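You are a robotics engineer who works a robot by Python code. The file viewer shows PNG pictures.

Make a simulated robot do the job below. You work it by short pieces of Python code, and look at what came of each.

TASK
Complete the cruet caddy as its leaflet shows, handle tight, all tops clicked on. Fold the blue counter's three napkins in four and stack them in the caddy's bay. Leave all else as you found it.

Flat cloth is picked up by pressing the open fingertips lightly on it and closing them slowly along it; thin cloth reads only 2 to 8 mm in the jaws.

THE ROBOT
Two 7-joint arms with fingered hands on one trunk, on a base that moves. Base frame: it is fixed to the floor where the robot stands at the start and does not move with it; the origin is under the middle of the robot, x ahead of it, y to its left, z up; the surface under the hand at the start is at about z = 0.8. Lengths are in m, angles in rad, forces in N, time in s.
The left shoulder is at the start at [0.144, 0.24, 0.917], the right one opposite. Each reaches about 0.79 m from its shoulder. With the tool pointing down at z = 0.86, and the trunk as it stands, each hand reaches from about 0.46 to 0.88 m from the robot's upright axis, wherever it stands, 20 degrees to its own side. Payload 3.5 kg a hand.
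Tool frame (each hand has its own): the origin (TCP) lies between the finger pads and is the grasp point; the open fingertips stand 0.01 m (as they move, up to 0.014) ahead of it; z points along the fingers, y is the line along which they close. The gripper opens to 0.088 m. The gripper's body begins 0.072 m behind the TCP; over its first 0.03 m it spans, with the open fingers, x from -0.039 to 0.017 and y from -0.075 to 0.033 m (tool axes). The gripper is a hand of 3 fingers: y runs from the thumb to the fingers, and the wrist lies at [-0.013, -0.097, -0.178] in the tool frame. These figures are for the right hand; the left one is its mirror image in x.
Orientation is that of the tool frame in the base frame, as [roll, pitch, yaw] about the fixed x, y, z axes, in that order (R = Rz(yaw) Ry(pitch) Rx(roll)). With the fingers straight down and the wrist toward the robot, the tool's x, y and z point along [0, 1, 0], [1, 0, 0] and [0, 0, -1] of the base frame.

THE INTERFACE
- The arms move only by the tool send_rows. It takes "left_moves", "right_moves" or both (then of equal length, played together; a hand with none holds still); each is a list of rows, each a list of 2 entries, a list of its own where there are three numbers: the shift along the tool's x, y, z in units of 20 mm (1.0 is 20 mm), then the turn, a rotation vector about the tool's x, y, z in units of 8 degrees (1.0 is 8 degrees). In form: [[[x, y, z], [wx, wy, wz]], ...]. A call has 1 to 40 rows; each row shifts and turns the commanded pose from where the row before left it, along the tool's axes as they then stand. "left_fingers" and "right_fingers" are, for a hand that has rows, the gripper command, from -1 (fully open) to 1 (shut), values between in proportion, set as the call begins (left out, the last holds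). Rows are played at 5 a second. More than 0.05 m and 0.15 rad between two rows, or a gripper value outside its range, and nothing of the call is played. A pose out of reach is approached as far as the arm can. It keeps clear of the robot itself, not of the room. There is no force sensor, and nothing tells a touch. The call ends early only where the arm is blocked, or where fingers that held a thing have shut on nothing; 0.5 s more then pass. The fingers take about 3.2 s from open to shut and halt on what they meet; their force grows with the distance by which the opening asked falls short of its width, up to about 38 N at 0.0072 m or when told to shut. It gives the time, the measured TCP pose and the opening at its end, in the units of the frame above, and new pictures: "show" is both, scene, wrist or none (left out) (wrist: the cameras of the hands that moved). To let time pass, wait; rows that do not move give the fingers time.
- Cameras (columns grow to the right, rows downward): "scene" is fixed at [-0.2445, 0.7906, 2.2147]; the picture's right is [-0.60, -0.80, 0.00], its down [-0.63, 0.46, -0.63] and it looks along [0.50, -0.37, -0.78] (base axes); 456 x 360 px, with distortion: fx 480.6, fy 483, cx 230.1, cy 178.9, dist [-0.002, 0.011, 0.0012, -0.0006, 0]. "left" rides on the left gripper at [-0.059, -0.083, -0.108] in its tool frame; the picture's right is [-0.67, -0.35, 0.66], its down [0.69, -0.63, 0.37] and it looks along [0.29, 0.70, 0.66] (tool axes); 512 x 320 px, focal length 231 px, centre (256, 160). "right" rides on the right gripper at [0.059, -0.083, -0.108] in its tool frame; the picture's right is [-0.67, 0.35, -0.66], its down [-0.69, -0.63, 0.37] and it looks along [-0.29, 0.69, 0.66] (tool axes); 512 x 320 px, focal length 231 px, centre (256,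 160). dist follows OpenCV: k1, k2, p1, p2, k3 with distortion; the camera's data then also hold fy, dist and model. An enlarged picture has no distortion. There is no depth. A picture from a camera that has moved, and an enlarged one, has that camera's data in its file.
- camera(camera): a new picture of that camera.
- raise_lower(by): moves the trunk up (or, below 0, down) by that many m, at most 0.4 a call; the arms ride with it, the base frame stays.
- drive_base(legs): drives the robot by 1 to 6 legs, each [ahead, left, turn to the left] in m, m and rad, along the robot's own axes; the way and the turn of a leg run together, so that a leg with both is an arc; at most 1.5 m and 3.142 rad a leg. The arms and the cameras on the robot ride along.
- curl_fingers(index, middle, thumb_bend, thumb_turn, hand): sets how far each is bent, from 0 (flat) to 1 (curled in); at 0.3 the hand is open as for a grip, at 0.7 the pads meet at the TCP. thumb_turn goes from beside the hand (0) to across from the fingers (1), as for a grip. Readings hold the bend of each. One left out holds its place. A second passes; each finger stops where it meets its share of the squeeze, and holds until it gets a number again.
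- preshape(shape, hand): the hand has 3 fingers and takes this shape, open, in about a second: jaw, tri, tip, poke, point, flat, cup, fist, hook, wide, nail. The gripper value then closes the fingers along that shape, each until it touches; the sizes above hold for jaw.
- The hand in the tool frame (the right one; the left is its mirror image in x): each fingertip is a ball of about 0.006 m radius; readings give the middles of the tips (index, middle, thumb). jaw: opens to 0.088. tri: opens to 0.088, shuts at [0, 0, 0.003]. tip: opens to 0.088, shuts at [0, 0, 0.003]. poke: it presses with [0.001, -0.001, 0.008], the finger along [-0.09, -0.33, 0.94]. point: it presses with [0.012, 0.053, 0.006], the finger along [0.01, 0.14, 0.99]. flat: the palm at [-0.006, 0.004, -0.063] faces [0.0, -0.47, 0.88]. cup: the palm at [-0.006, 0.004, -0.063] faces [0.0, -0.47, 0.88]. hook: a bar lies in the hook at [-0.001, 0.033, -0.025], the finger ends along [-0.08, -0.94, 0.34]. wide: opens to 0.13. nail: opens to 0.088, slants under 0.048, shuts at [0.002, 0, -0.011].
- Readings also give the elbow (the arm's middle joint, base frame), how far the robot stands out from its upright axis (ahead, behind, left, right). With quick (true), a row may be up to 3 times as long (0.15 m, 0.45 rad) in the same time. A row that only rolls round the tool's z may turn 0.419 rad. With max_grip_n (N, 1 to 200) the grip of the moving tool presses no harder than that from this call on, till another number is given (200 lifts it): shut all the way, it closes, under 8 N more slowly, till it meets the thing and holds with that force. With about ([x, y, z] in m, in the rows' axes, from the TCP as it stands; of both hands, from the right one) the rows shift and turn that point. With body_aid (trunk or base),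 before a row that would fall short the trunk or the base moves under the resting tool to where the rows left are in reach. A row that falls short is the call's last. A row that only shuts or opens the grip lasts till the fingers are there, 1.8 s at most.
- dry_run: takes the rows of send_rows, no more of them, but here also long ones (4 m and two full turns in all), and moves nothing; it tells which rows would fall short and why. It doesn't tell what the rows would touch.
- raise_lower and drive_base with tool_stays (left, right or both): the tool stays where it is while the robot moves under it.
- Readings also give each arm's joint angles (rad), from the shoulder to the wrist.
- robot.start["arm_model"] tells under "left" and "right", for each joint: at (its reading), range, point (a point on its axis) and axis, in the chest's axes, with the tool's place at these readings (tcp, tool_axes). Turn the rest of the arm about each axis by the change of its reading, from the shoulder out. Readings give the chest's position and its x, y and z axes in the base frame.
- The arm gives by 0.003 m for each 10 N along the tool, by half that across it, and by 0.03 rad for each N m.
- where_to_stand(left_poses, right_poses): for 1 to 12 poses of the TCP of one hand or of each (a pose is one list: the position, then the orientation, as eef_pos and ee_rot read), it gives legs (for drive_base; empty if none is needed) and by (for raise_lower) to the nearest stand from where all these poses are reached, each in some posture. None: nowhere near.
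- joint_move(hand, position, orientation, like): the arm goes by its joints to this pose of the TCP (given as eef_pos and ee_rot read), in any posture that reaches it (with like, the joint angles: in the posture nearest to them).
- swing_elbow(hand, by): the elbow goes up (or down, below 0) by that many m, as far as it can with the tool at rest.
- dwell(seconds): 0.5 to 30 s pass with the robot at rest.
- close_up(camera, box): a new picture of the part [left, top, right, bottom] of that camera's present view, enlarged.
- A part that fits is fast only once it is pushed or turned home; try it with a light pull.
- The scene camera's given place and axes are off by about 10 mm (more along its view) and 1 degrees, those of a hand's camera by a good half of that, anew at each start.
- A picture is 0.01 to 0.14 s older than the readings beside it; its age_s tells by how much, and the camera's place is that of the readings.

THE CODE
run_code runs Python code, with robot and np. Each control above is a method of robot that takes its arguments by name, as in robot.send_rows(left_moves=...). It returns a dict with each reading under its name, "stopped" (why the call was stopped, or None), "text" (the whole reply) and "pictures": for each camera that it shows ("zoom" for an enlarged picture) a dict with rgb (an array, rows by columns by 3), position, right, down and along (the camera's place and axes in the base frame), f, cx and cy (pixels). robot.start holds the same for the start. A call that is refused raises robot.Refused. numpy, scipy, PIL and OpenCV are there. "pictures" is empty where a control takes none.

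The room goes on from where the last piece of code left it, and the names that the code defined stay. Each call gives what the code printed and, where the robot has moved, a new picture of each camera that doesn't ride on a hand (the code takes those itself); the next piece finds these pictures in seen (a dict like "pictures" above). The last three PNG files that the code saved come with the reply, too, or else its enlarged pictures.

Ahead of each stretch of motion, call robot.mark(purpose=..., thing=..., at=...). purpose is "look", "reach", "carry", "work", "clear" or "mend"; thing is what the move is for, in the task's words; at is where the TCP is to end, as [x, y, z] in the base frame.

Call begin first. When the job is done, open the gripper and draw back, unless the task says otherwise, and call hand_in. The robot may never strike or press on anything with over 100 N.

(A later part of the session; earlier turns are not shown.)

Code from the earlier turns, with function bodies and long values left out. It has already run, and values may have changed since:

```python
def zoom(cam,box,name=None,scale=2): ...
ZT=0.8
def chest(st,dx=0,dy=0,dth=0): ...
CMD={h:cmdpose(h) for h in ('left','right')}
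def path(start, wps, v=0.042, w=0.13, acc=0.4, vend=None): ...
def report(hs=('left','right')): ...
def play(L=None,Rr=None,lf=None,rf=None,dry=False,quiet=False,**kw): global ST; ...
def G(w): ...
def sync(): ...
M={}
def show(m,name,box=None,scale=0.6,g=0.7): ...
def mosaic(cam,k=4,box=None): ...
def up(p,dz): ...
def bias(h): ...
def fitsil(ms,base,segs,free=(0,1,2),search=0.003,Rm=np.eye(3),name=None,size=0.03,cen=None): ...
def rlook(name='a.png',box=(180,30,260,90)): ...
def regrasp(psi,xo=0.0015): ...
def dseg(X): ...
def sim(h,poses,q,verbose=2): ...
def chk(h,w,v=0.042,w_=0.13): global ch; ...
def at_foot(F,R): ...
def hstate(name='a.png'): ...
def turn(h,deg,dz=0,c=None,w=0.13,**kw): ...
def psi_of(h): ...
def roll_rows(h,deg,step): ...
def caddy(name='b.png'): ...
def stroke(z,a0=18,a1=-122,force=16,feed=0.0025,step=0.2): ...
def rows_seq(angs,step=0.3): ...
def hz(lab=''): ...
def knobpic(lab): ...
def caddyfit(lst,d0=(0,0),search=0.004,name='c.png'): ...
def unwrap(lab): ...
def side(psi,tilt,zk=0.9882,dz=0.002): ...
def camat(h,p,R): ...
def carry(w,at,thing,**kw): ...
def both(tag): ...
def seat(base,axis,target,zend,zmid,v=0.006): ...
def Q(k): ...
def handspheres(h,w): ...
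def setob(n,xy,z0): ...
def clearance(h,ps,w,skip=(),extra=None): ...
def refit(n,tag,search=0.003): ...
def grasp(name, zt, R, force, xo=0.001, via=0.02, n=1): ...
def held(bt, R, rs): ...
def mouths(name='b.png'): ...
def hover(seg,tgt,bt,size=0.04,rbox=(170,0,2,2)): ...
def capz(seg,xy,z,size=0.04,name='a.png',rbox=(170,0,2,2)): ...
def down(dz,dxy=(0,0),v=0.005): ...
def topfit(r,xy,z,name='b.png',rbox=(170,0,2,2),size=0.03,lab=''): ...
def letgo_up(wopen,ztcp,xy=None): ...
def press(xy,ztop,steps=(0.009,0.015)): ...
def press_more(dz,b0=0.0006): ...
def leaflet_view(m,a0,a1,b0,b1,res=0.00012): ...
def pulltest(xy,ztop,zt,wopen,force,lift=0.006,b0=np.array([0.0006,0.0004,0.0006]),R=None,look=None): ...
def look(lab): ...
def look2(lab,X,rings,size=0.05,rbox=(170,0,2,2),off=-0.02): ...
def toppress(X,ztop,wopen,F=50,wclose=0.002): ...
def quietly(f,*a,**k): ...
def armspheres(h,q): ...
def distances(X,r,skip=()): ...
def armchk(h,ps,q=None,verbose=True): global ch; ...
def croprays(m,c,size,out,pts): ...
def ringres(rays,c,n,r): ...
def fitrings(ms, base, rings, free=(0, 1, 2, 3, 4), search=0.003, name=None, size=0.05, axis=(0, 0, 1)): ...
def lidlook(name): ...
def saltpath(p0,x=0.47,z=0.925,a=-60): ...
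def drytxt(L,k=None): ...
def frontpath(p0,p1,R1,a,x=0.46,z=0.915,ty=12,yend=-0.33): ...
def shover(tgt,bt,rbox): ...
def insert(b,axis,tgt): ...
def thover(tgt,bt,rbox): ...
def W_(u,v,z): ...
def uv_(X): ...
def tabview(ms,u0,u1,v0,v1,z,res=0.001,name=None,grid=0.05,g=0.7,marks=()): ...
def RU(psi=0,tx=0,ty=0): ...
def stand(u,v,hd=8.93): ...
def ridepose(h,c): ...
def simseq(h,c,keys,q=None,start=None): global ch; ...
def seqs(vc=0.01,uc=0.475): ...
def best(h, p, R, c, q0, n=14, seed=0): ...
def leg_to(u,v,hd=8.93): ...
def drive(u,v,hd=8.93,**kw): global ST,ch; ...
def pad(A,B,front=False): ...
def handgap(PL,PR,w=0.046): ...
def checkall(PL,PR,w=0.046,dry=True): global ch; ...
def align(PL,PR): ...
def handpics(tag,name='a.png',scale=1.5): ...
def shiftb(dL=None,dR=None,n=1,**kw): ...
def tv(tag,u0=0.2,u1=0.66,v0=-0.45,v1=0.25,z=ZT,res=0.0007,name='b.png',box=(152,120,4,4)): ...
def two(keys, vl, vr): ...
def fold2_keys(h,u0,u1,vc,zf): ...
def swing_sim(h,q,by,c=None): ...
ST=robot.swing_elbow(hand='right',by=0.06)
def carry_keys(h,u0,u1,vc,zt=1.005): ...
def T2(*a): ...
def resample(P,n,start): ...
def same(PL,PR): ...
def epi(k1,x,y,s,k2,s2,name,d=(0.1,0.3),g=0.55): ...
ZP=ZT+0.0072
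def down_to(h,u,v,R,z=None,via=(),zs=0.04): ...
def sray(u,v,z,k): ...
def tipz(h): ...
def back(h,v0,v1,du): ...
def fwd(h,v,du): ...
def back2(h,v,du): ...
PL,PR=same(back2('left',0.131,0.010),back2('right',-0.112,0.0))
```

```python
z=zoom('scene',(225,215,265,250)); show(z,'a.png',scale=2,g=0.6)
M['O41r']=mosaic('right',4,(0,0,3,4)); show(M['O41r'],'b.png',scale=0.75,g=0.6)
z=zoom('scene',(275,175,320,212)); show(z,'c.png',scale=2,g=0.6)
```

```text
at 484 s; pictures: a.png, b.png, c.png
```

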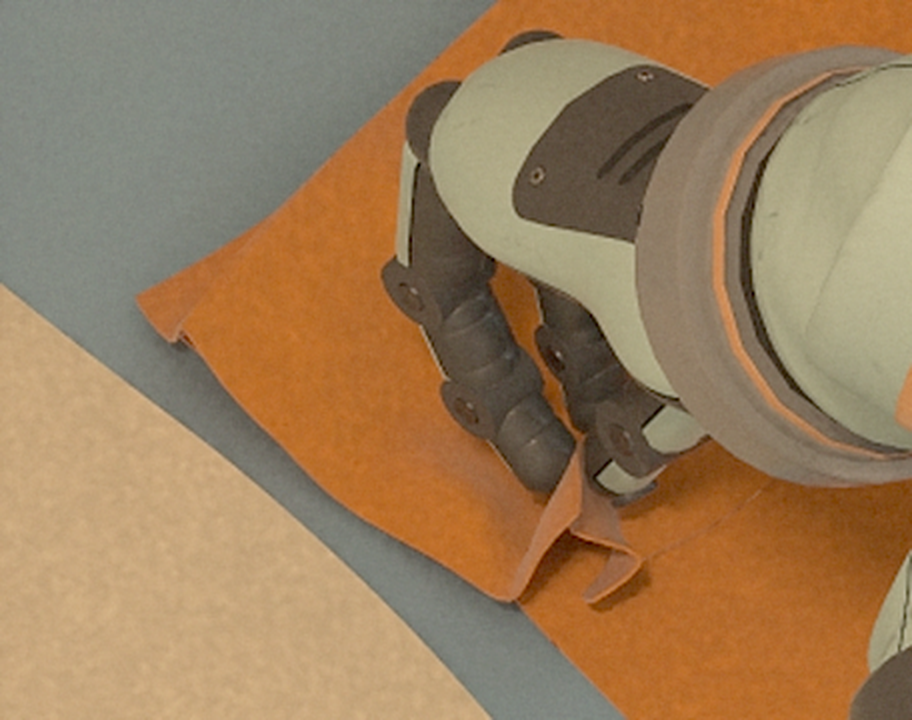

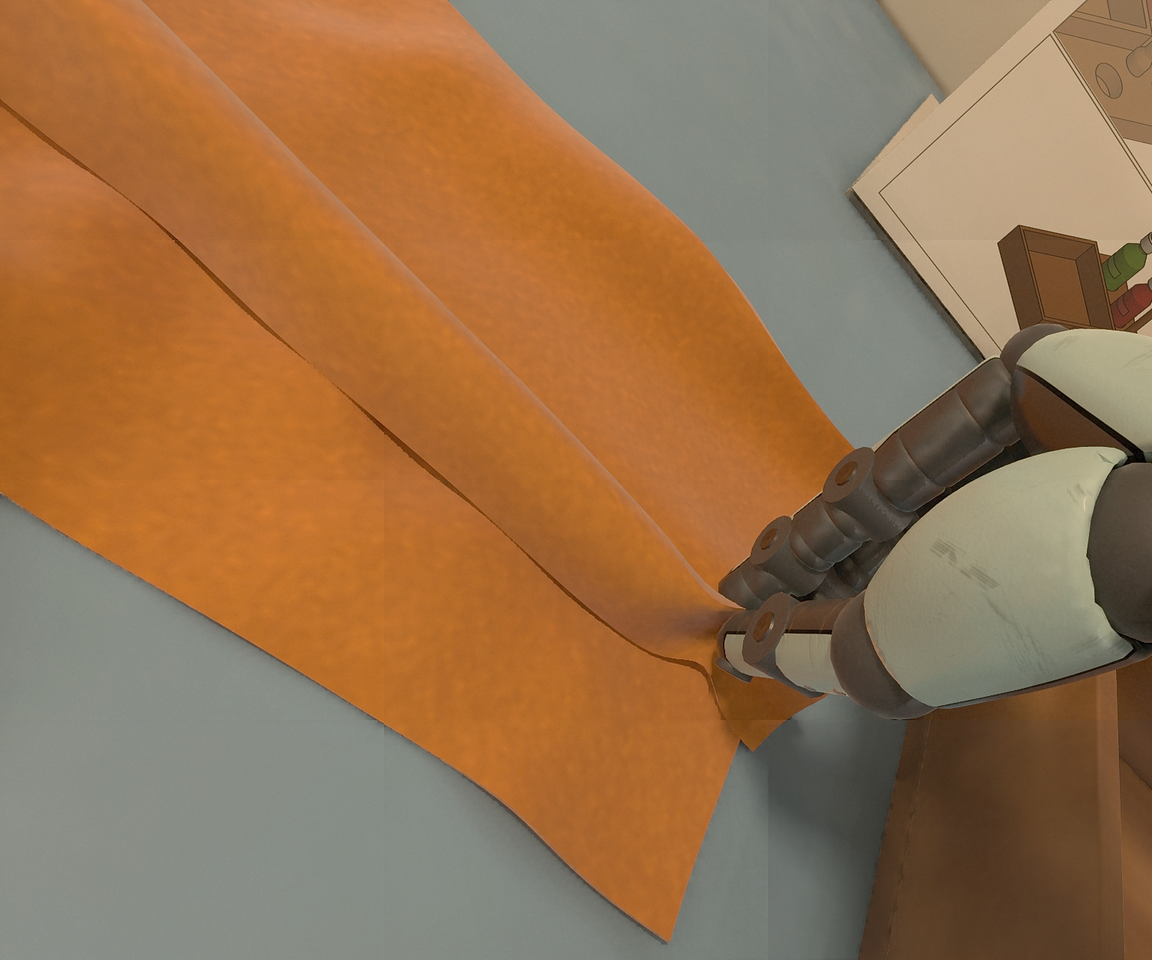

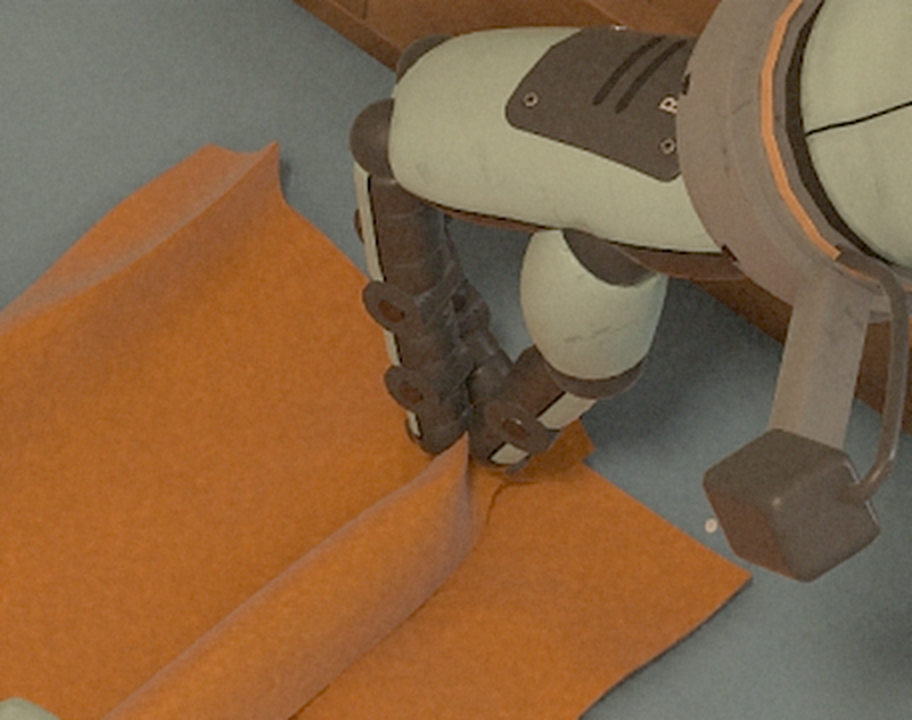

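```python
robot.mark(purpose='clear',thing='orange napkin',at=[float(a) for a in W_(0.42,0.11,0.88)])
d=W_(-0.004,0,-0.004)
play([(CMD['left'][0]+d*(i+1)/3,CMD['left'][1]) for i in range(3)]+[(CMD['left'][0]+d,CMD['left'][1])]*4,[(CMD['right'][0]+d*(i+1)/3,CMD['right'][1]) for i in range(3)]+[(CMD['right'][0]+d,CMD['right'][1])]*4,lf=G(0.038),rf=G(0.038),quiet=True)
print(ST['left_grip_width'],ST['right_grip_width'],ST['stopped'])
PL=path(CMD['left'],[(W_(0.403,0.131,0.85),RU(-3),0.02,0.02),(W_(0.43,0.10,0.885),RU(-35),0,0.03)])
PR=path(CMD['right'],[(W_(0.393,-0.112,0.85),RU(3),0.02,0.02),(W_(0.38,-0.08,0.885),RU(35),0,0.03)])
if checkall(PL,PR,0.038):
    play(PL,PR)
    handpics('O42'); tv('O42',0.25,0.62,-0.22,0.22,z=ZT+0.002,res=0.0005,name='b.png')
```

```text
0.0385 0.0374 None
clearance mm {}
arm: ik err 0.000 end elbow [0.082 0.34  0.975] q [ 1.52  1.6  -0.66  1.87  2.15 -1.44  0.52] {}
clearance mm {}
arm: ik err 0.000 end elbow [ 0.368 -0.367  0.975] q [ 2.07  0.58 -1.    1.75  1.76 -1.84  1.57] {'pepper': (37, 8, 4)}
hand gap mm 81 at 0
9 rows; ['every row is in reach']
t 487.6 stopped None
left [0.4084 0.1651 0.8862] psi -26.1 w 0.0385 meas-cmd [-0.9 -0.4  1.2] [-0.25  0.02 -0.05] q [1.51, 1.611, -0.635, 1.881, 2.159, -1.45, 0.536] el [0.078, 0.341, 0.977]
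right [ 0.388  -0.0207  0.8851] psi 43.9 w 0.0374 meas-cmd [ 0.2 -0.7  0.1] [-0.1  -0.06 -0.03] q [2.075, 0.583, -1.0, 1.768, 1.77, -1.848, 1.588] el [0.367, -0.369, 0.98]
at 488 s; pictures: scene, a.png, b.png
```

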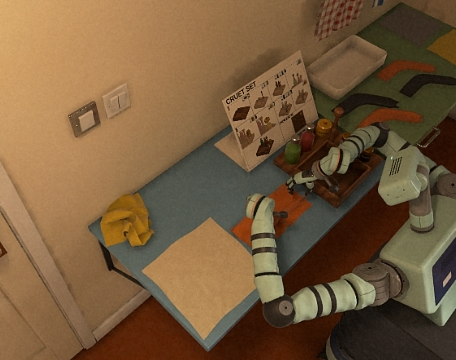

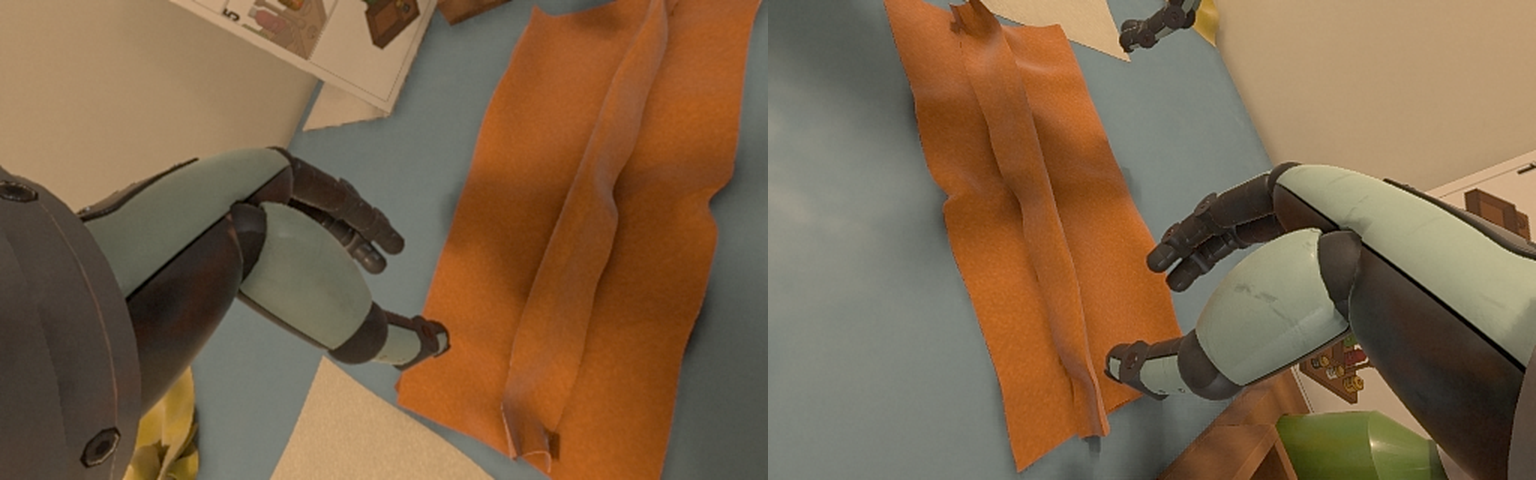

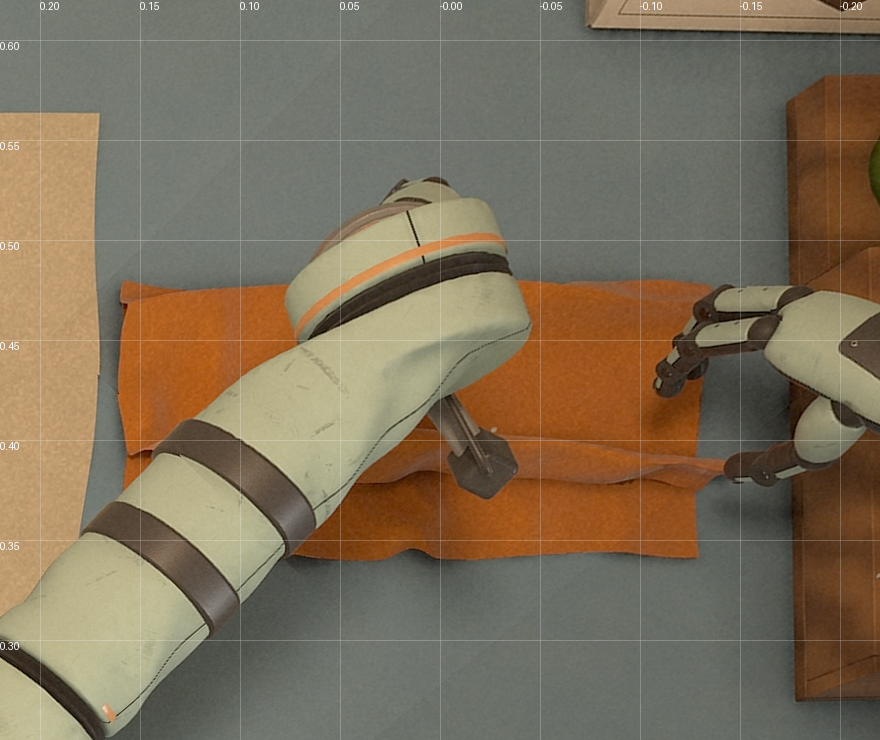

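```python
M['O43l']=mosaic('left',4); M['O43r']=mosaic('right',4)
tabview([M['O43l']],0.32,0.5,-0.16,0.19,ZT+0.002,0.00035,'a.png',grid=0.025); tabview([M['O43r']],0.32,0.5,-0.16,0.19,ZT+0.002,0.00035,'b.png',grid=0.025)
show(M['O43l'],'c.png',box=(900,0,2048,1280),scale=0.7)
```

```text
at 488 s; pictures: a.png, b.png, c.png
```

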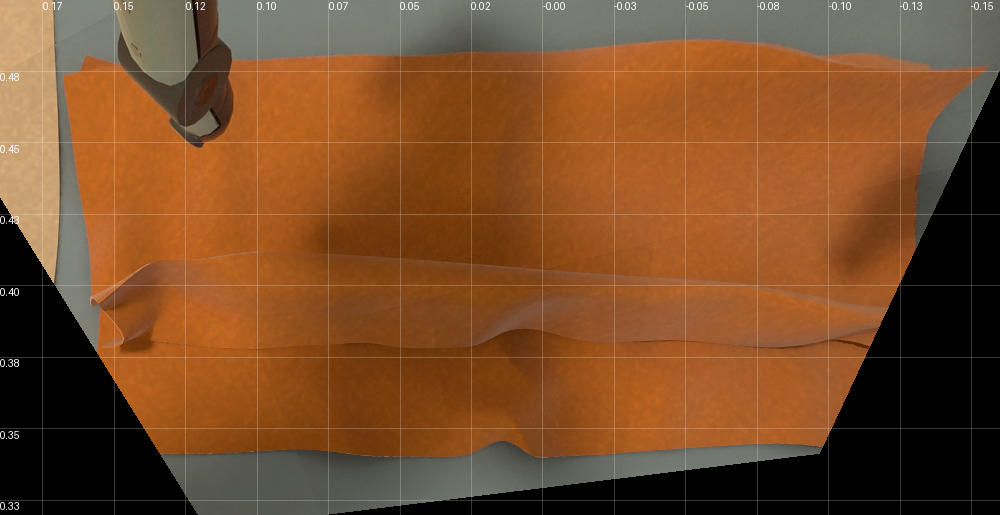

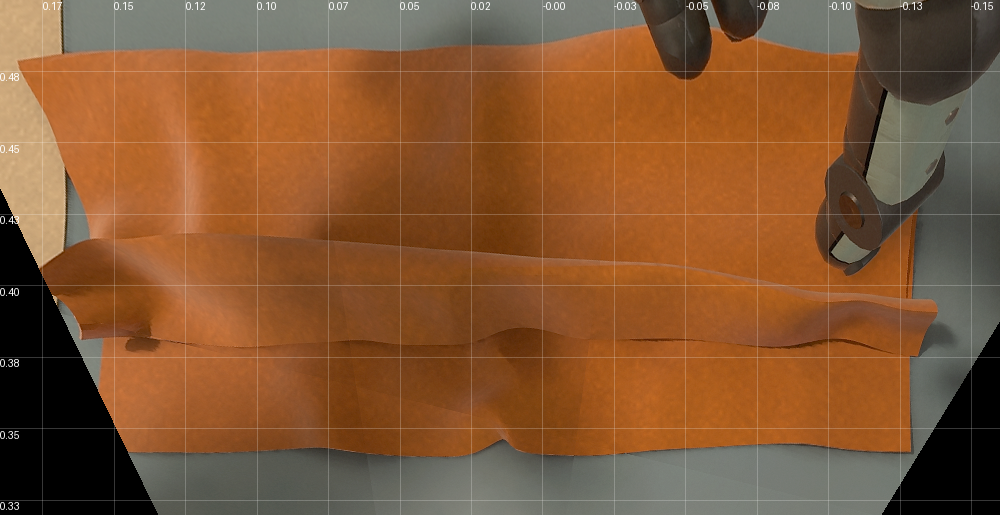

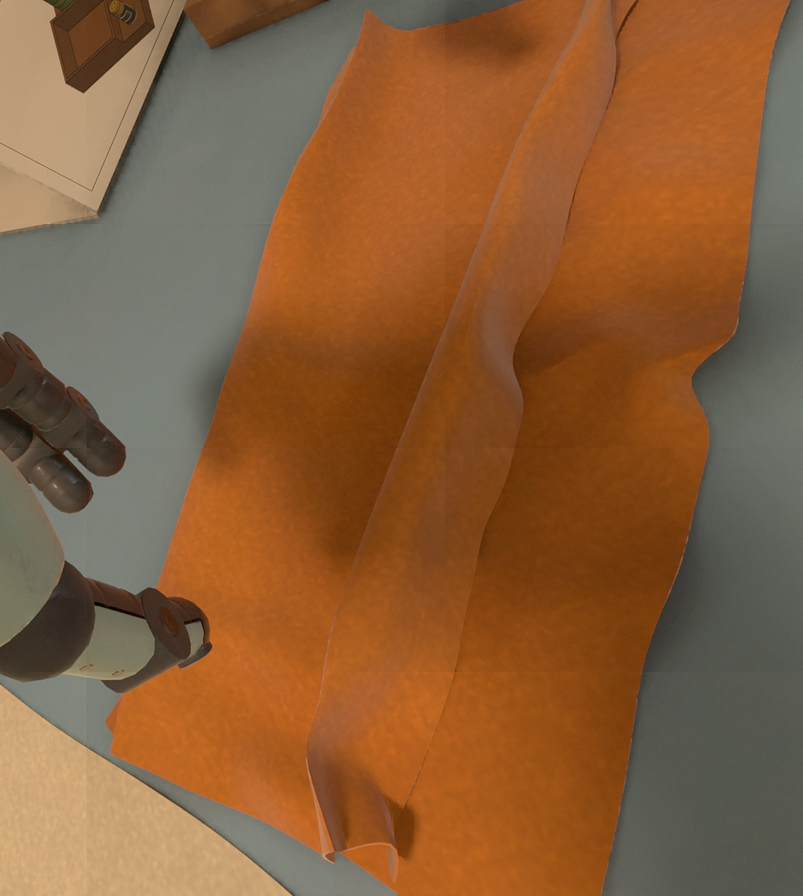

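```python
def tipose(h,u,v,dz,R):
    t=np.array(ST[h+'_fingertips'])[:2].mean(0); t[2]=0.003
    return W_(u,v,ZT+0.006+dz)-R@t
def stroke(h,u,v,du,dv,R):
    return path(CMD[h],[(tipose(h,u+0.002,v,0.035,R),R,0.02,0.03),(tipose(h,u,v,0.006,R),R,0,0.016),(tipose(h,u,v,-0.0012,R),R,0,0.005),(tipose(h,u+du,v+dv,-0.0012,R),R,0,0.008)])
robot.mark(purpose='work',thing='orange napkin, smooth the top edge',at=[float(a) for a in W_(0.34,0.115,0.815)])
PL,PR=align(stroke('left',0.387,0.11,-0.024,0.001,RU(-22,13)),stroke('right',0.386,-0.08,-0.022,0,RU(22,13)))
if checkall(PL,PR,0.038):
    play(PL,PR); print(tipz('left'),tipz('right'))
    handpics('O44'); tv('O44',0.25,0.62,-0.22,0.22,z=ZT+0.002,res=0.0005,name='b.png')
```

```text
clearance mm {}
arm: ik err 0.000 end elbow [0.024 0.346 1.003] q [ 1.4   1.83 -0.75  2.2   2.09 -1.41  0.86] {}
clearance mm {}
arm: ik err 0.000 end elbow [ 0.366 -0.352  0.974] q [ 2.09  0.53 -1.18  1.77  1.92 -1.91  1.92] {'pepper': (30, 7, 4)}
hand gap mm 92 at 6
11 rows; ['every row is in reach']
t 490.1 stopped None
left [0.3172 0.1689 0.817 ] psi -13.0 w 0.0374 meas-cmd [-0.6 -0.5  2.1] [-0.21 -0.38  0.08] q [1.396, 1.843, -0.731, 2.21, 2.096, -1.401, 0.869] el [0.019, 0.346, 1.006]
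right [ 0.351  -0.0336  0.8164] psi 30.9 w 0.0367 meas-cmd [-0.1 -0.4  1.6] [ 0.01 -0.35  0.02] q [2.1, 0.538, -1.182, 1.784, 1.925, -1.923, 1.936] el [0.365, -0.353, 0.979]
[0.0008 0.0017 0.012 ] [-0.0015 -0.0008  0.0113]
at 490 s; pictures: scene, a.png, b.png
```

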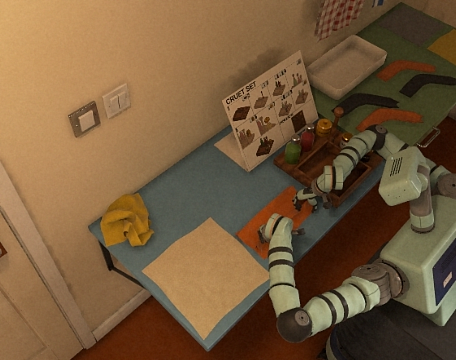

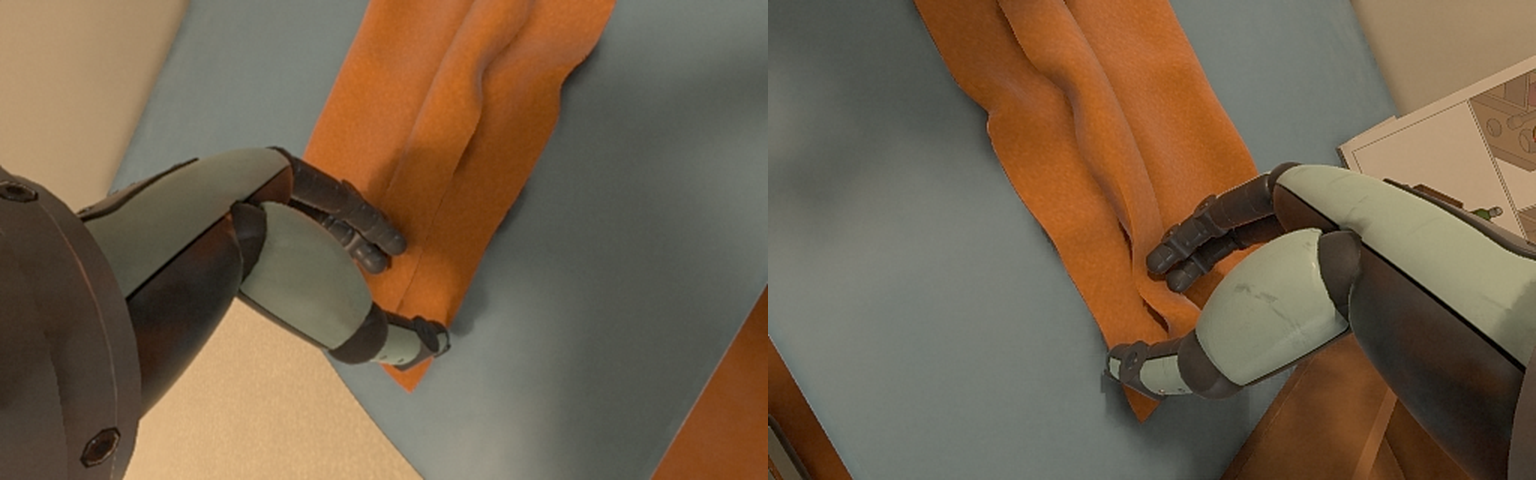

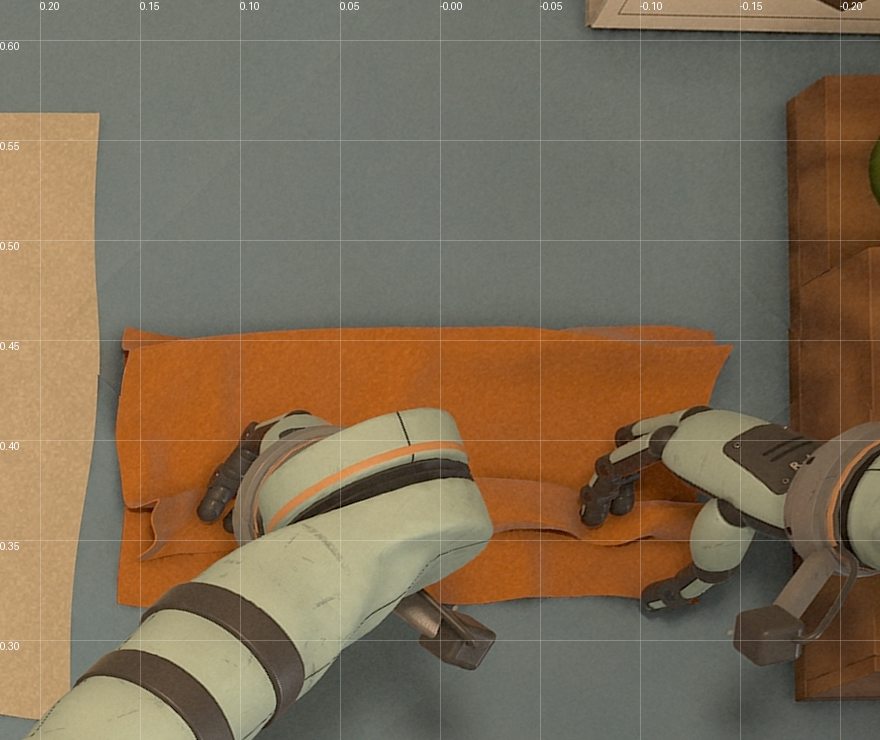

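```python
robot.mark(purpose='mend',thing='orange napkin, tuck along the top edge',at=[float(a) for a in W_(0.366,0.128,0.809)])
PL=path(CMD['left'],[(up(CMD['left'][0],0.02),RU(-18,9),0.012,0.014),(W_(0.367,0.128,0.838),RU(0,-1),0,0.02)])
PR=path(CMD['right'],[(up(CMD['right'][0],0.02),RU(18,9),0.012,0.014),(W_(0.371,-0.10,0.838),RU(0,-1),0,0.02)])
if checkall(PL,PR,0.03):
    play(PL[:2],PR[:2],quiet=True); play(PL[2:],PR[2:],lf=G(0.022),rf=G(0.022))
    M['O45l']=mosaic('left',4); M['O45r']=mosaic('right',4)
    tabview([M['O45l']],0.30,0.42,0.02,0.18,ZT+0.003,0.0002,'a.png',grid=0.01); tabview([M['O45r']],0.30,0.42,-0.15,0.01,ZT+0.003,0.0002,'b.png',grid=0.01)
    tv('O45',0.28,0.5,-0.18,0.19,z=ZT+0.002,res=0.0004,name='c.png')
```

```text
clearance mm {}
arm: ik err 0.000 end elbow [0.005 0.343 1.016] q [ 1.38  1.9  -0.72  2.3   1.75 -1.32  1.36] {}
clearance mm {}
arm: ik err 0.000 end elbow [ 0.355 -0.348  1.022] q [ 2.25  0.56 -1.34  1.82  1.85 -2.01  2.42] {'pepper': (42, 0, 4)}
hand gap mm 62 at 8
9 rows; ['every row is in reach']
t 492.7 stopped None
left [0.3424 0.1832 0.8386] psi 8.7 w 0.0227 meas-cmd [-0.3 -0.2  0.6] [ 0.   -0.01 -0.21] q [1.379, 1.918, -0.698, 2.313, 1.765, -1.319, 1.365] el [0.001, 0.343, 1.02]
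right [ 0.3817 -0.0411  0.8379] psi 9.1 w 0.0218 meas-cmd [-0.3  0.1 -0.1] [0.08 0.24 0.19] q [2.276, 0.565, -1.353, 1.841, 1.868, -2.002, 2.428] el [0.353, -0.35, 1.029]
at 493 s; pictures: scene, a.png, b.png, c.png
```

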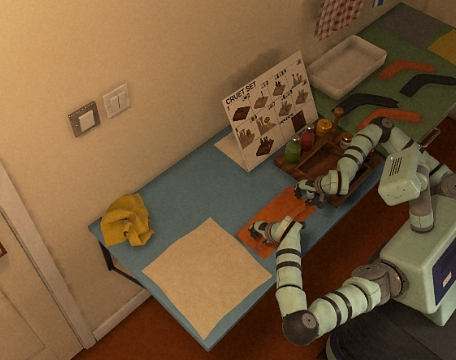

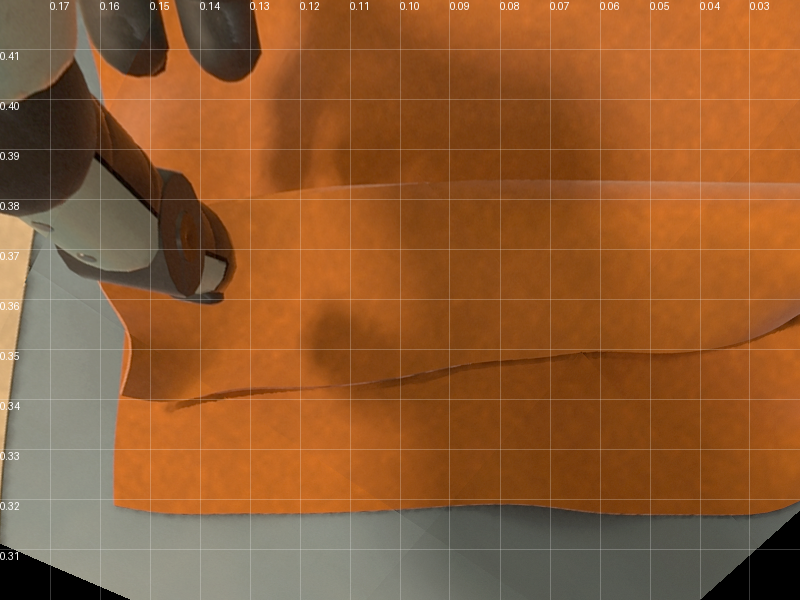

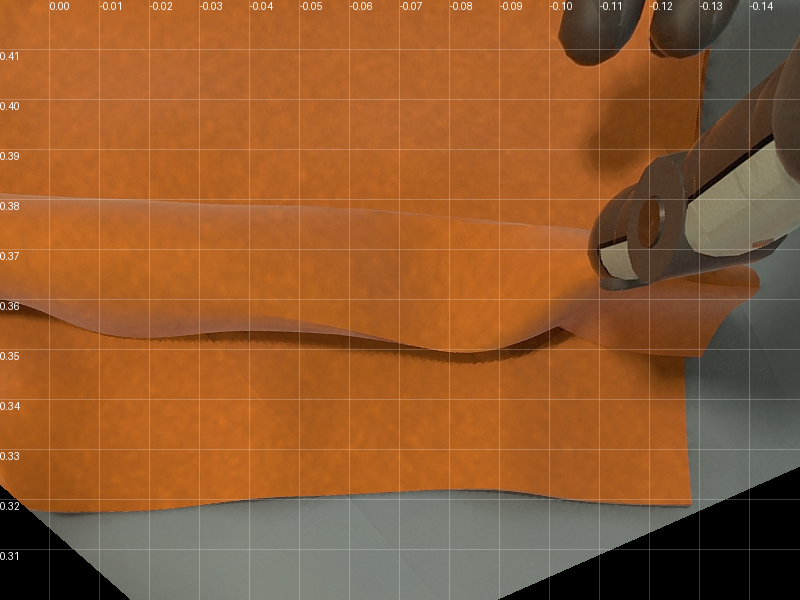

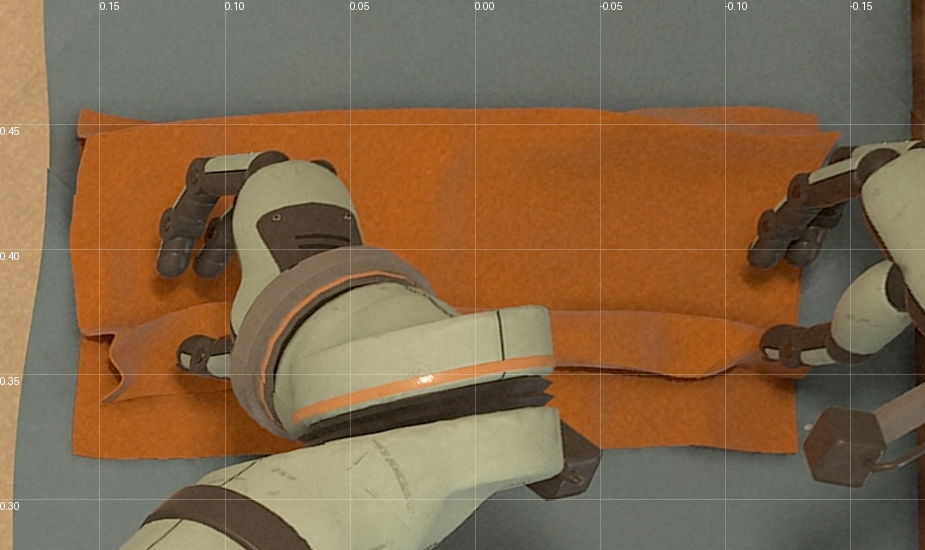

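```python
PL=path(CMD['left'],[(W_(0.366,0.128,ZP+0.006),RU(0,-0.7),0,0.016),(W_(0.366,0.128,ZP),RU(0,-0.7),0,0.005)])
PR=path(CMD['right'],[(W_(0.372,-0.094,ZP+0.006),RU(0,-0.7),0,0.016),(W_(0.372,-0.094,ZP),RU(0,-0.7),0,0.005)])
play(PL,PR); print(tipz('left'),tipz('right'))
d=W_(-0.011,0,0)
play([(CMD['left'][0]+d*min(1,(i+1)/4),CMD['left'][1]) for i in range(6)],[(CMD['right'][0]+d*min(1,(i+1)/4),CMD['right'][1]) for i in range(6)],lf=G(0.044),rf=G(0.046)); print(tipz('left'),tipz('right'))
handpics('O46'); tv('O46',0.28,0.5,-0.18,0.19,z=ZT+0.002,res=0.0004,name='c.png')
```

```text
t 493.9 stopped None
left [0.3407 0.1827 0.811 ] psi 8.7 w 0.0231 meas-cmd [-1.  -0.6  2.2] [ 0.05 -0.3  -0.21] q [1.316, 1.909, -0.735, 2.34, 1.642, -1.246, 1.393] el [0.003, 0.344, 1.015]
right [ 0.3818 -0.0353  0.8108] psi 9.2 w 0.022 meas-cmd [-0.3 -0.2  2. ] [ 0.13 -0.06  0.25] q [2.227, 0.531, -1.382, 1.833, 1.792, -1.972, 2.436] el [0.356, -0.343, 1.011]
[0.0004 0.0001 0.0008] [0.0013 0.0006 0.0009]
t 495.6 stopped None
left [0.3304 0.1817 0.8101] psi 9.0 w 0.0253 meas-cmd [-0.4  0.2  1.3] [ 0.03 -0.19  0.08] q [1.309, 1.957, -0.735, 2.379, 1.642, -1.218, 1.407] el [-0.007, 0.341, 1.023]
right [ 0.3712 -0.0369  0.8098] psi 9.2 w 0.0257 meas-cmd [-0.  -0.1  1. ] [ 0.01 -0.08  0.25] q [2.232, 0.527, -1.377, 1.868, 1.815, -2.004, 2.487] el [0.356, -0.341, 1.012]
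[0.0005 0.0005 0.0012] [0.0003 0.0008 0.0013]
at 496 s; pictures: scene, a.png, c.png
```

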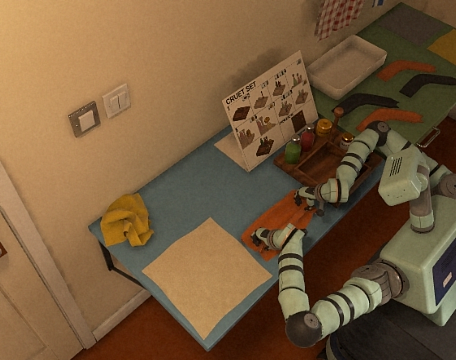

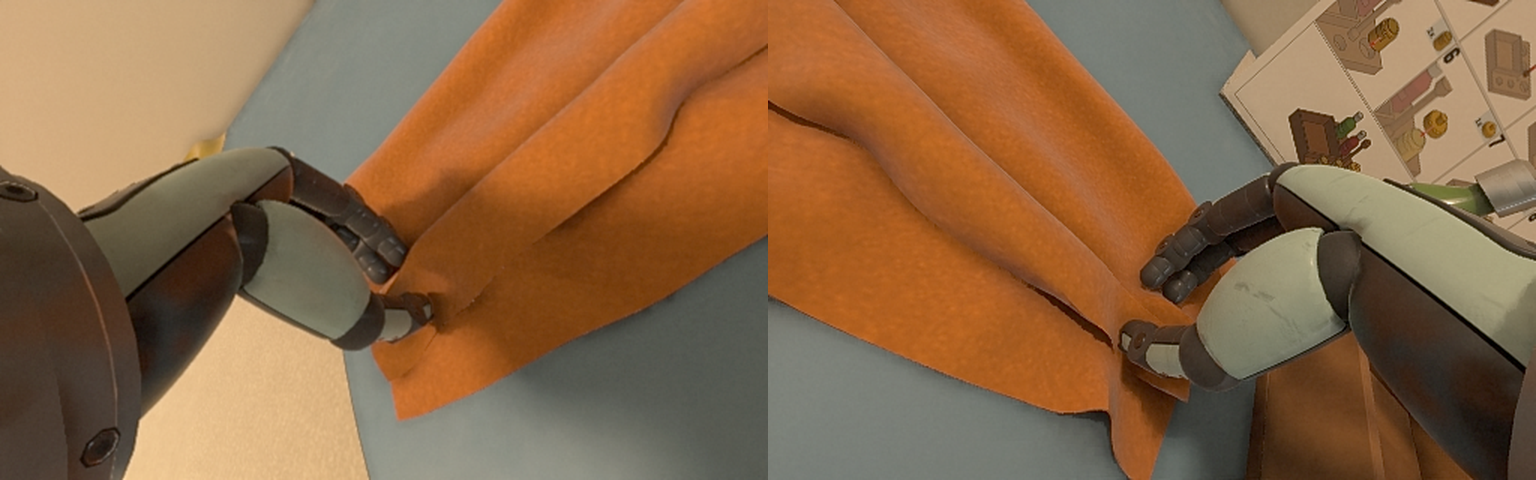

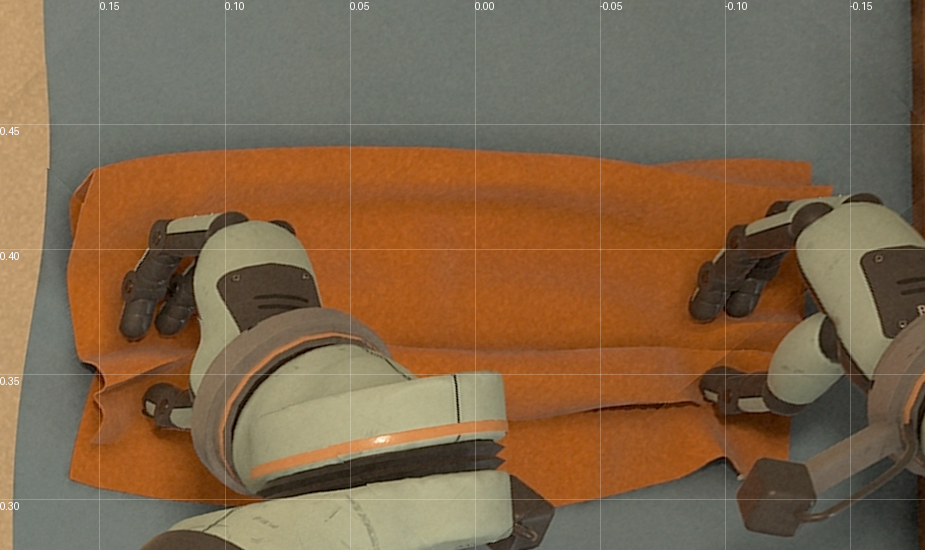

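```python
robot.mark(purpose='reach',thing='orange napkin, second fold',at=[float(a) for a in W_(0.428,0.017,ZP)])
play([(up(CMD['left'][0],0.006*(i+1)),CMD['left'][1]) for i in range(2)],[(up(CMD['right'][0],0.006*(i+1)),CMD['right'][1]) for i in range(2)],quiet=True)
print(ST['left_grip_width'],ST['right_grip_width'])
PL=path(CMD['left'],[(W_(0.37,0.12,0.865),RU(-15),0.03,0.025),(W_(0.428,0.025,0.862),RU(-88),0,0.035)])
PR=path(CMD['right'],[(W_(0.35,-0.085,0.865),RU(15),0.03,0.025),(W_(0.315,0.005,0.862),RU(88),0,0.035)])
if checkall(PL,PR,0.044): print('ok')
```

```text
0.0363 0.0286
clearance mm {}
arm: ik err 0.000 end elbow [0.17  0.301 0.936] q [ 1.62  1.26 -0.71  1.59  2.59 -1.79 -0.21] {}
clearance mm {}
arm: ik err 0.000 end elbow [ 0.353 -0.299  0.915] q [ 1.93  0.29 -0.83  1.53  1.9  -1.67  0.56] {'pepper': (3, 12, 4), 'salt': (56, 11, 4), 'table': (58, 16, 4)}
hand gap mm 45 at 10
17 rows; ['every row is in reach']
ok
at 497 s; pictures: scene
```

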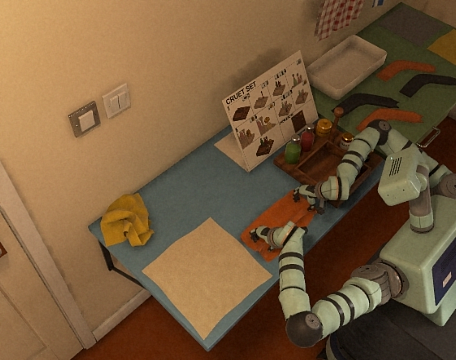

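```python
handpics('O47'); r=robot.camera(camera='scene'); print(r.get('left_grip_width'),r.get('right_grip_width'))
ch=chest(ST)
for by in (0.06,0.09,0.12):
    q,el=swing_sim('right',ST['right_joint angles'],by); print(by,el.round(3),q.round(2))
    q1,_,_=armchk('right',PR+path(PR[-1],[(W_(0.315,0.017,0.81),RU(90))]),q)
```

```text
None None
0.06 [ 0.33  -0.338  1.081] [ 2.49  0.56 -1.62  1.86  1.84 -1.68  2.4 ]
arm: ik err 0.000 end elbow [ 0.357 -0.31   0.937] q [ 2.01  0.36 -1.12  1.52  1.9  -1.31  0.39] {'pepper': (19, 20, 4), 'salt': (68, 20, 4)}
0.09 [ 0.31  -0.331  1.111] [ 2.61  0.54 -1.76  1.86  1.85 -1.51  2.35]
arm: ik err 0.000 end elbow [ 0.357 -0.314  0.965] q [ 2.1   0.4  -1.24  1.53  1.96 -1.17  0.34] {'pepper': (40, 20, 4)}
0.12 [ 0.282 -0.319  1.141] [ 2.75  0.5  -1.91  1.86  1.88 -1.31  2.3 ]
arm: ik err 0.000 end elbow [ 0.354 -0.315  0.992] q [ 2.19  0.43 -1.36  1.53  2.03 -1.04  0.28] {'pepper': (64, 20, 4)}
at 497 s; pictures: a.png
```

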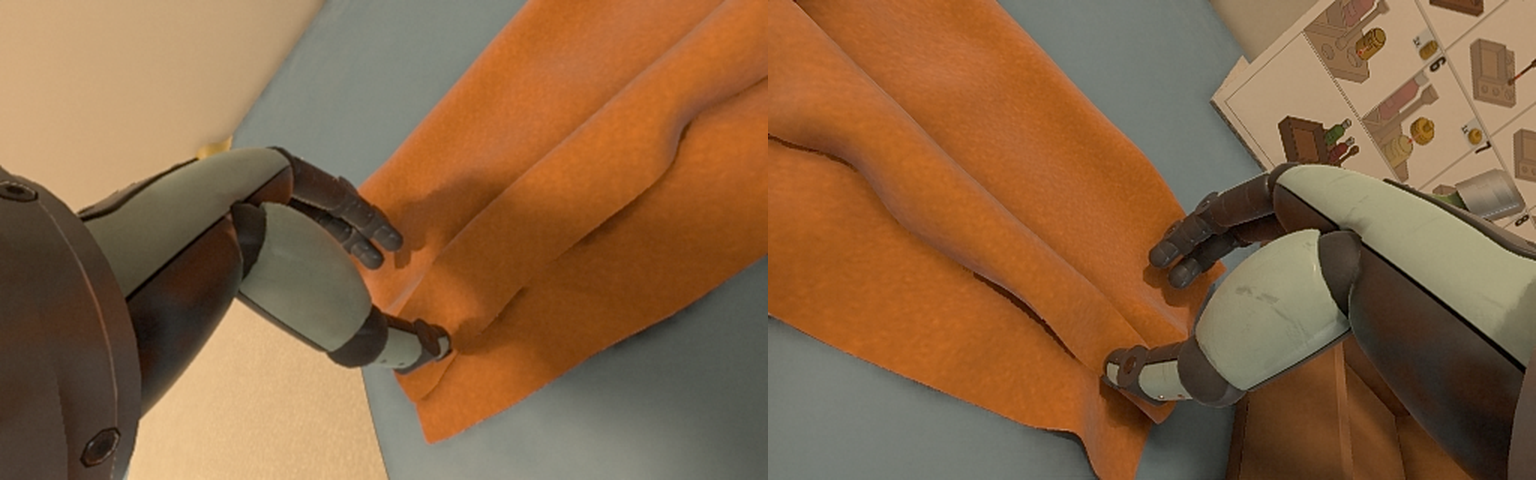

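```python
ST=robot.swing_elbow(hand='right',by=0.10); sync(); report(['right'])
PL=path(CMD['left'],[(W_(0.37,0.12,0.865),RU(-15),0.03,0.025),(W_(0.428,0.025,0.862),RU(-88),0,0.035)])
PR=path(CMD['right'],[(W_(0.35,-0.085,0.865),RU(15),0.03,0.025),(W_(0.315,0.005,0.862),RU(88),0,0.035)])
if checkall(PL,PR,0.044):
    play(PL,PR,lf=G(0.04),rf=G(0.04))
    M['O48l']=mosaic('left',4); M['O48r']=mosaic('right',4)
    tabview([M['O48l']],0.27,0.47,-0.16,0.19,ZT+0.002,0.00035,'a.png',grid=0.025); tabview([M['O48r']],0.27,0.47,-0.16,0.19,ZT+0.002,0.00035,'b.png',grid=0.025)
    tv('O48',0.27,0.47,-0.16,0.19,z=ZT+0.002,res=0.00035,name='c.png')
```

```text
t 498.4 stopped None
right [ 0.3716 -0.0365  0.8204] psi 9.2 w 0.0447 meas-cmd [ 0.1  0.2 -0. ] [ 0.16 -0.07  0.23] q [2.639, 0.531, -1.789, 1.861, 1.855, -1.463, 2.344] el [0.304, -0.328, 1.117]
clearance mm {}
arm: ik err 0.000 end elbow [0.17  0.301 0.937] q [ 1.62  1.26 -0.71  1.59  2.59 -1.79 -0.21] {}
clearance mm {}
arm: ik err 0.000 end elbow [ 0.354 -0.325  1.005] q [ 2.21  0.47 -1.23  1.54  2.08 -1.21  0.39] {}
hand gap mm 45 at 10
17 rows; ['every row is in reach']
t 502.1 stopped None
left [0.4195 0.0912 0.862 ] psi -79.1 w 0.0405 meas-cmd [0.6 0.1 0. ] [-0.2  -0.04 -0.04] q [1.632, 1.278, -0.721, 1.607, 2.601, -1.77, -0.215] el [0.166, 0.303, 0.942]
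right [0.3108 0.0537 0.8614] psi 97.1 w 0.0389 meas-cmd [ 0.4 -0.1 -0.6] [ 0.05 -0.11  0.15] q [2.208, 0.473, -1.215, 1.566, 2.066, -1.22, 0.407] el [0.354, -0.327, 1.005]
at 502 s; pictures: scene, a.png, b.png, c.png
```

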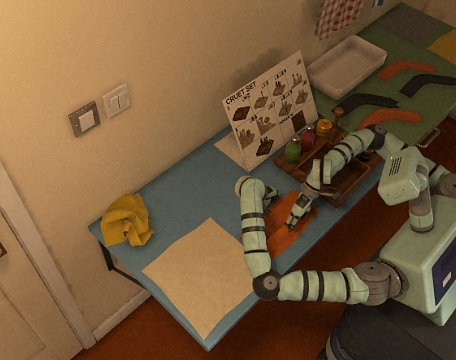

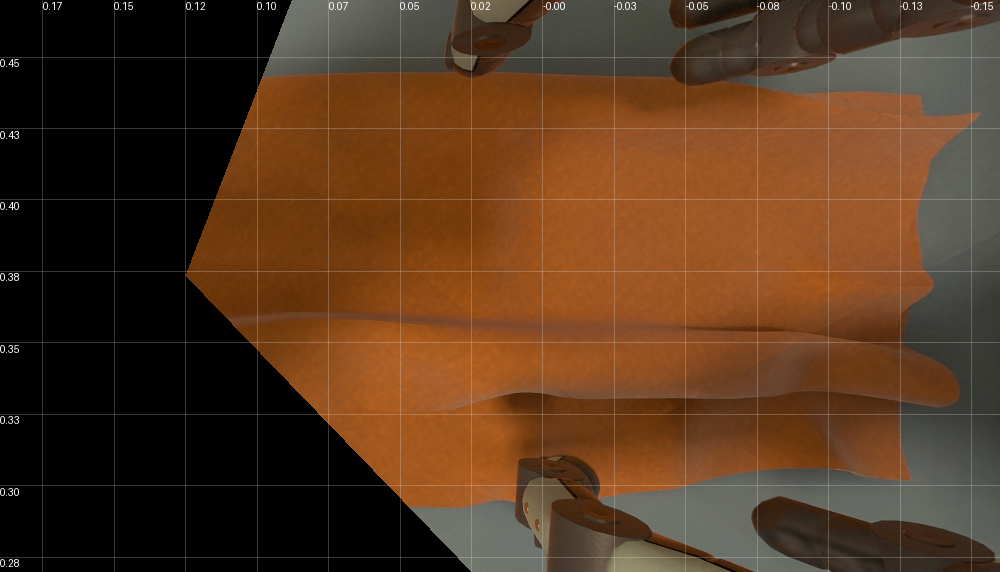

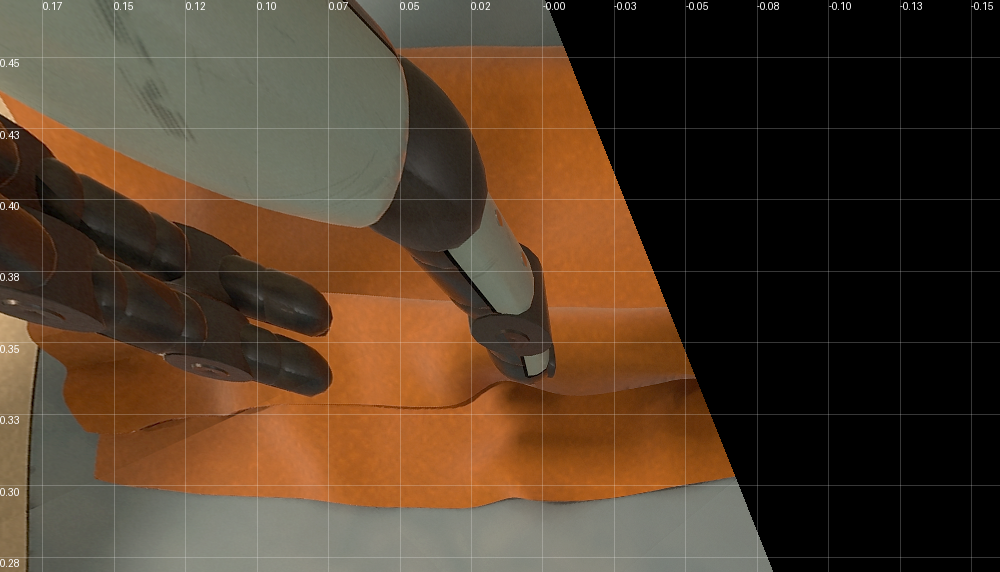

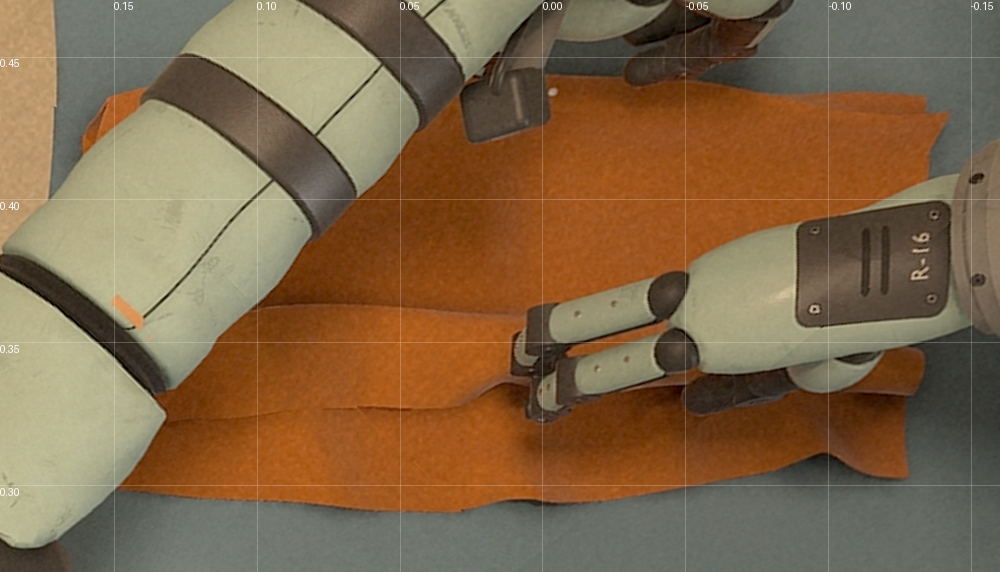

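```python
uL,uR,vc=0.426,0.315,0.015
PL,PR=align(down_to('left',uL,vc,RU(-90,-0.8),zs=0.03),down_to('right',uR,vc,RU(90,-0.8),zs=0.03))
if checkall(PL,PR,0.04):
    play(PL,PR); print(tipz('left'),tipz('right'))
    robot.mark(purpose='work',thing='orange napkin, second fold',at=[float(a) for a in W_(0.426,0.0,1.0)])
    play([CMD['left']],[CMD['right']],lf=1,rf=1,max_grip_n=15)
    print(ST['left_fingertips'],ST['right_fingertips'])
    handpics('O49'); tv('O49',0.27,0.47,-0.16,0.19,z=ZT+0.002,res=0.00035,name='c.png')
```

```text
clearance mm {}
arm: ik err 0.000 end elbow [0.167 0.303 0.91 ] q [ 1.5   1.23 -0.71  1.64  2.5  -1.67 -0.32] {'table': (53, 4, 4)}
clearance mm {}
arm: ik err 0.000 end elbow [ 0.359 -0.318  0.966] q [ 2.1   0.42 -1.25  1.55  1.95 -1.14  0.34] {'pepper': (38, 4, 4)}
hand gap mm 53 at 2
5 rows; ['every row is in reach']
t 503.6 stopped None
left [0.4185 0.0803 0.8111] psi -81.1 w 0.04 meas-cmd [-0.  -0.6  2.3] [ 0.02  0.   -0.05] q [1.504, 1.234, -0.705, 1.649, 2.503, -1.677, -0.309] el [0.165, 0.303, 0.913]
right [0.3085 0.0633 0.8103] psi 99.0 w 0.0392 meas-cmd [-0.4 -0.4  1.5] [ 0.01 -0.23  0.04] q [2.115, 0.428, -1.264, 1.566, 1.953, -1.126, 0.346] el [0.358, -0.32, 0.973]
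[0.0009 0.0008 0.0007] [-0.0006  0.0001  0.0001]
t 506.2 stopped None
left [0.4178 0.0803 0.8116] psi -81.1 w 0.0 meas-cmd [-0.7 -0.6  2.8] [ 0.02  0.   -0.05] q [1.506, 1.236, -0.705, 1.649, 2.505, -1.679, -0.307] el [0.165, 0.304, 0.913]
right [0.3086 0.0633 0.8113] psi 99.0 w 0.0 meas-cmd [-0.3 -0.4  2.5] [ 0.01 -0.23  0.04] q [2.117, 0.428, -1.262, 1.564, 1.957, -1.127, 0.346] el [0.358, -0.32, 0.973]
[[-0.0045, 0.0022, 0.0033], [0.0073, -0.0009, 0.0044], [0.0024, -0.0098, 0.0035]] [[0.0063, -0.0017, 0.0022], [-0.0082, 0.0033, 0.004], [-0.0015, -0.0114, 0.0038]]
at 506 s; pictures: scene, a.png, c.png
```

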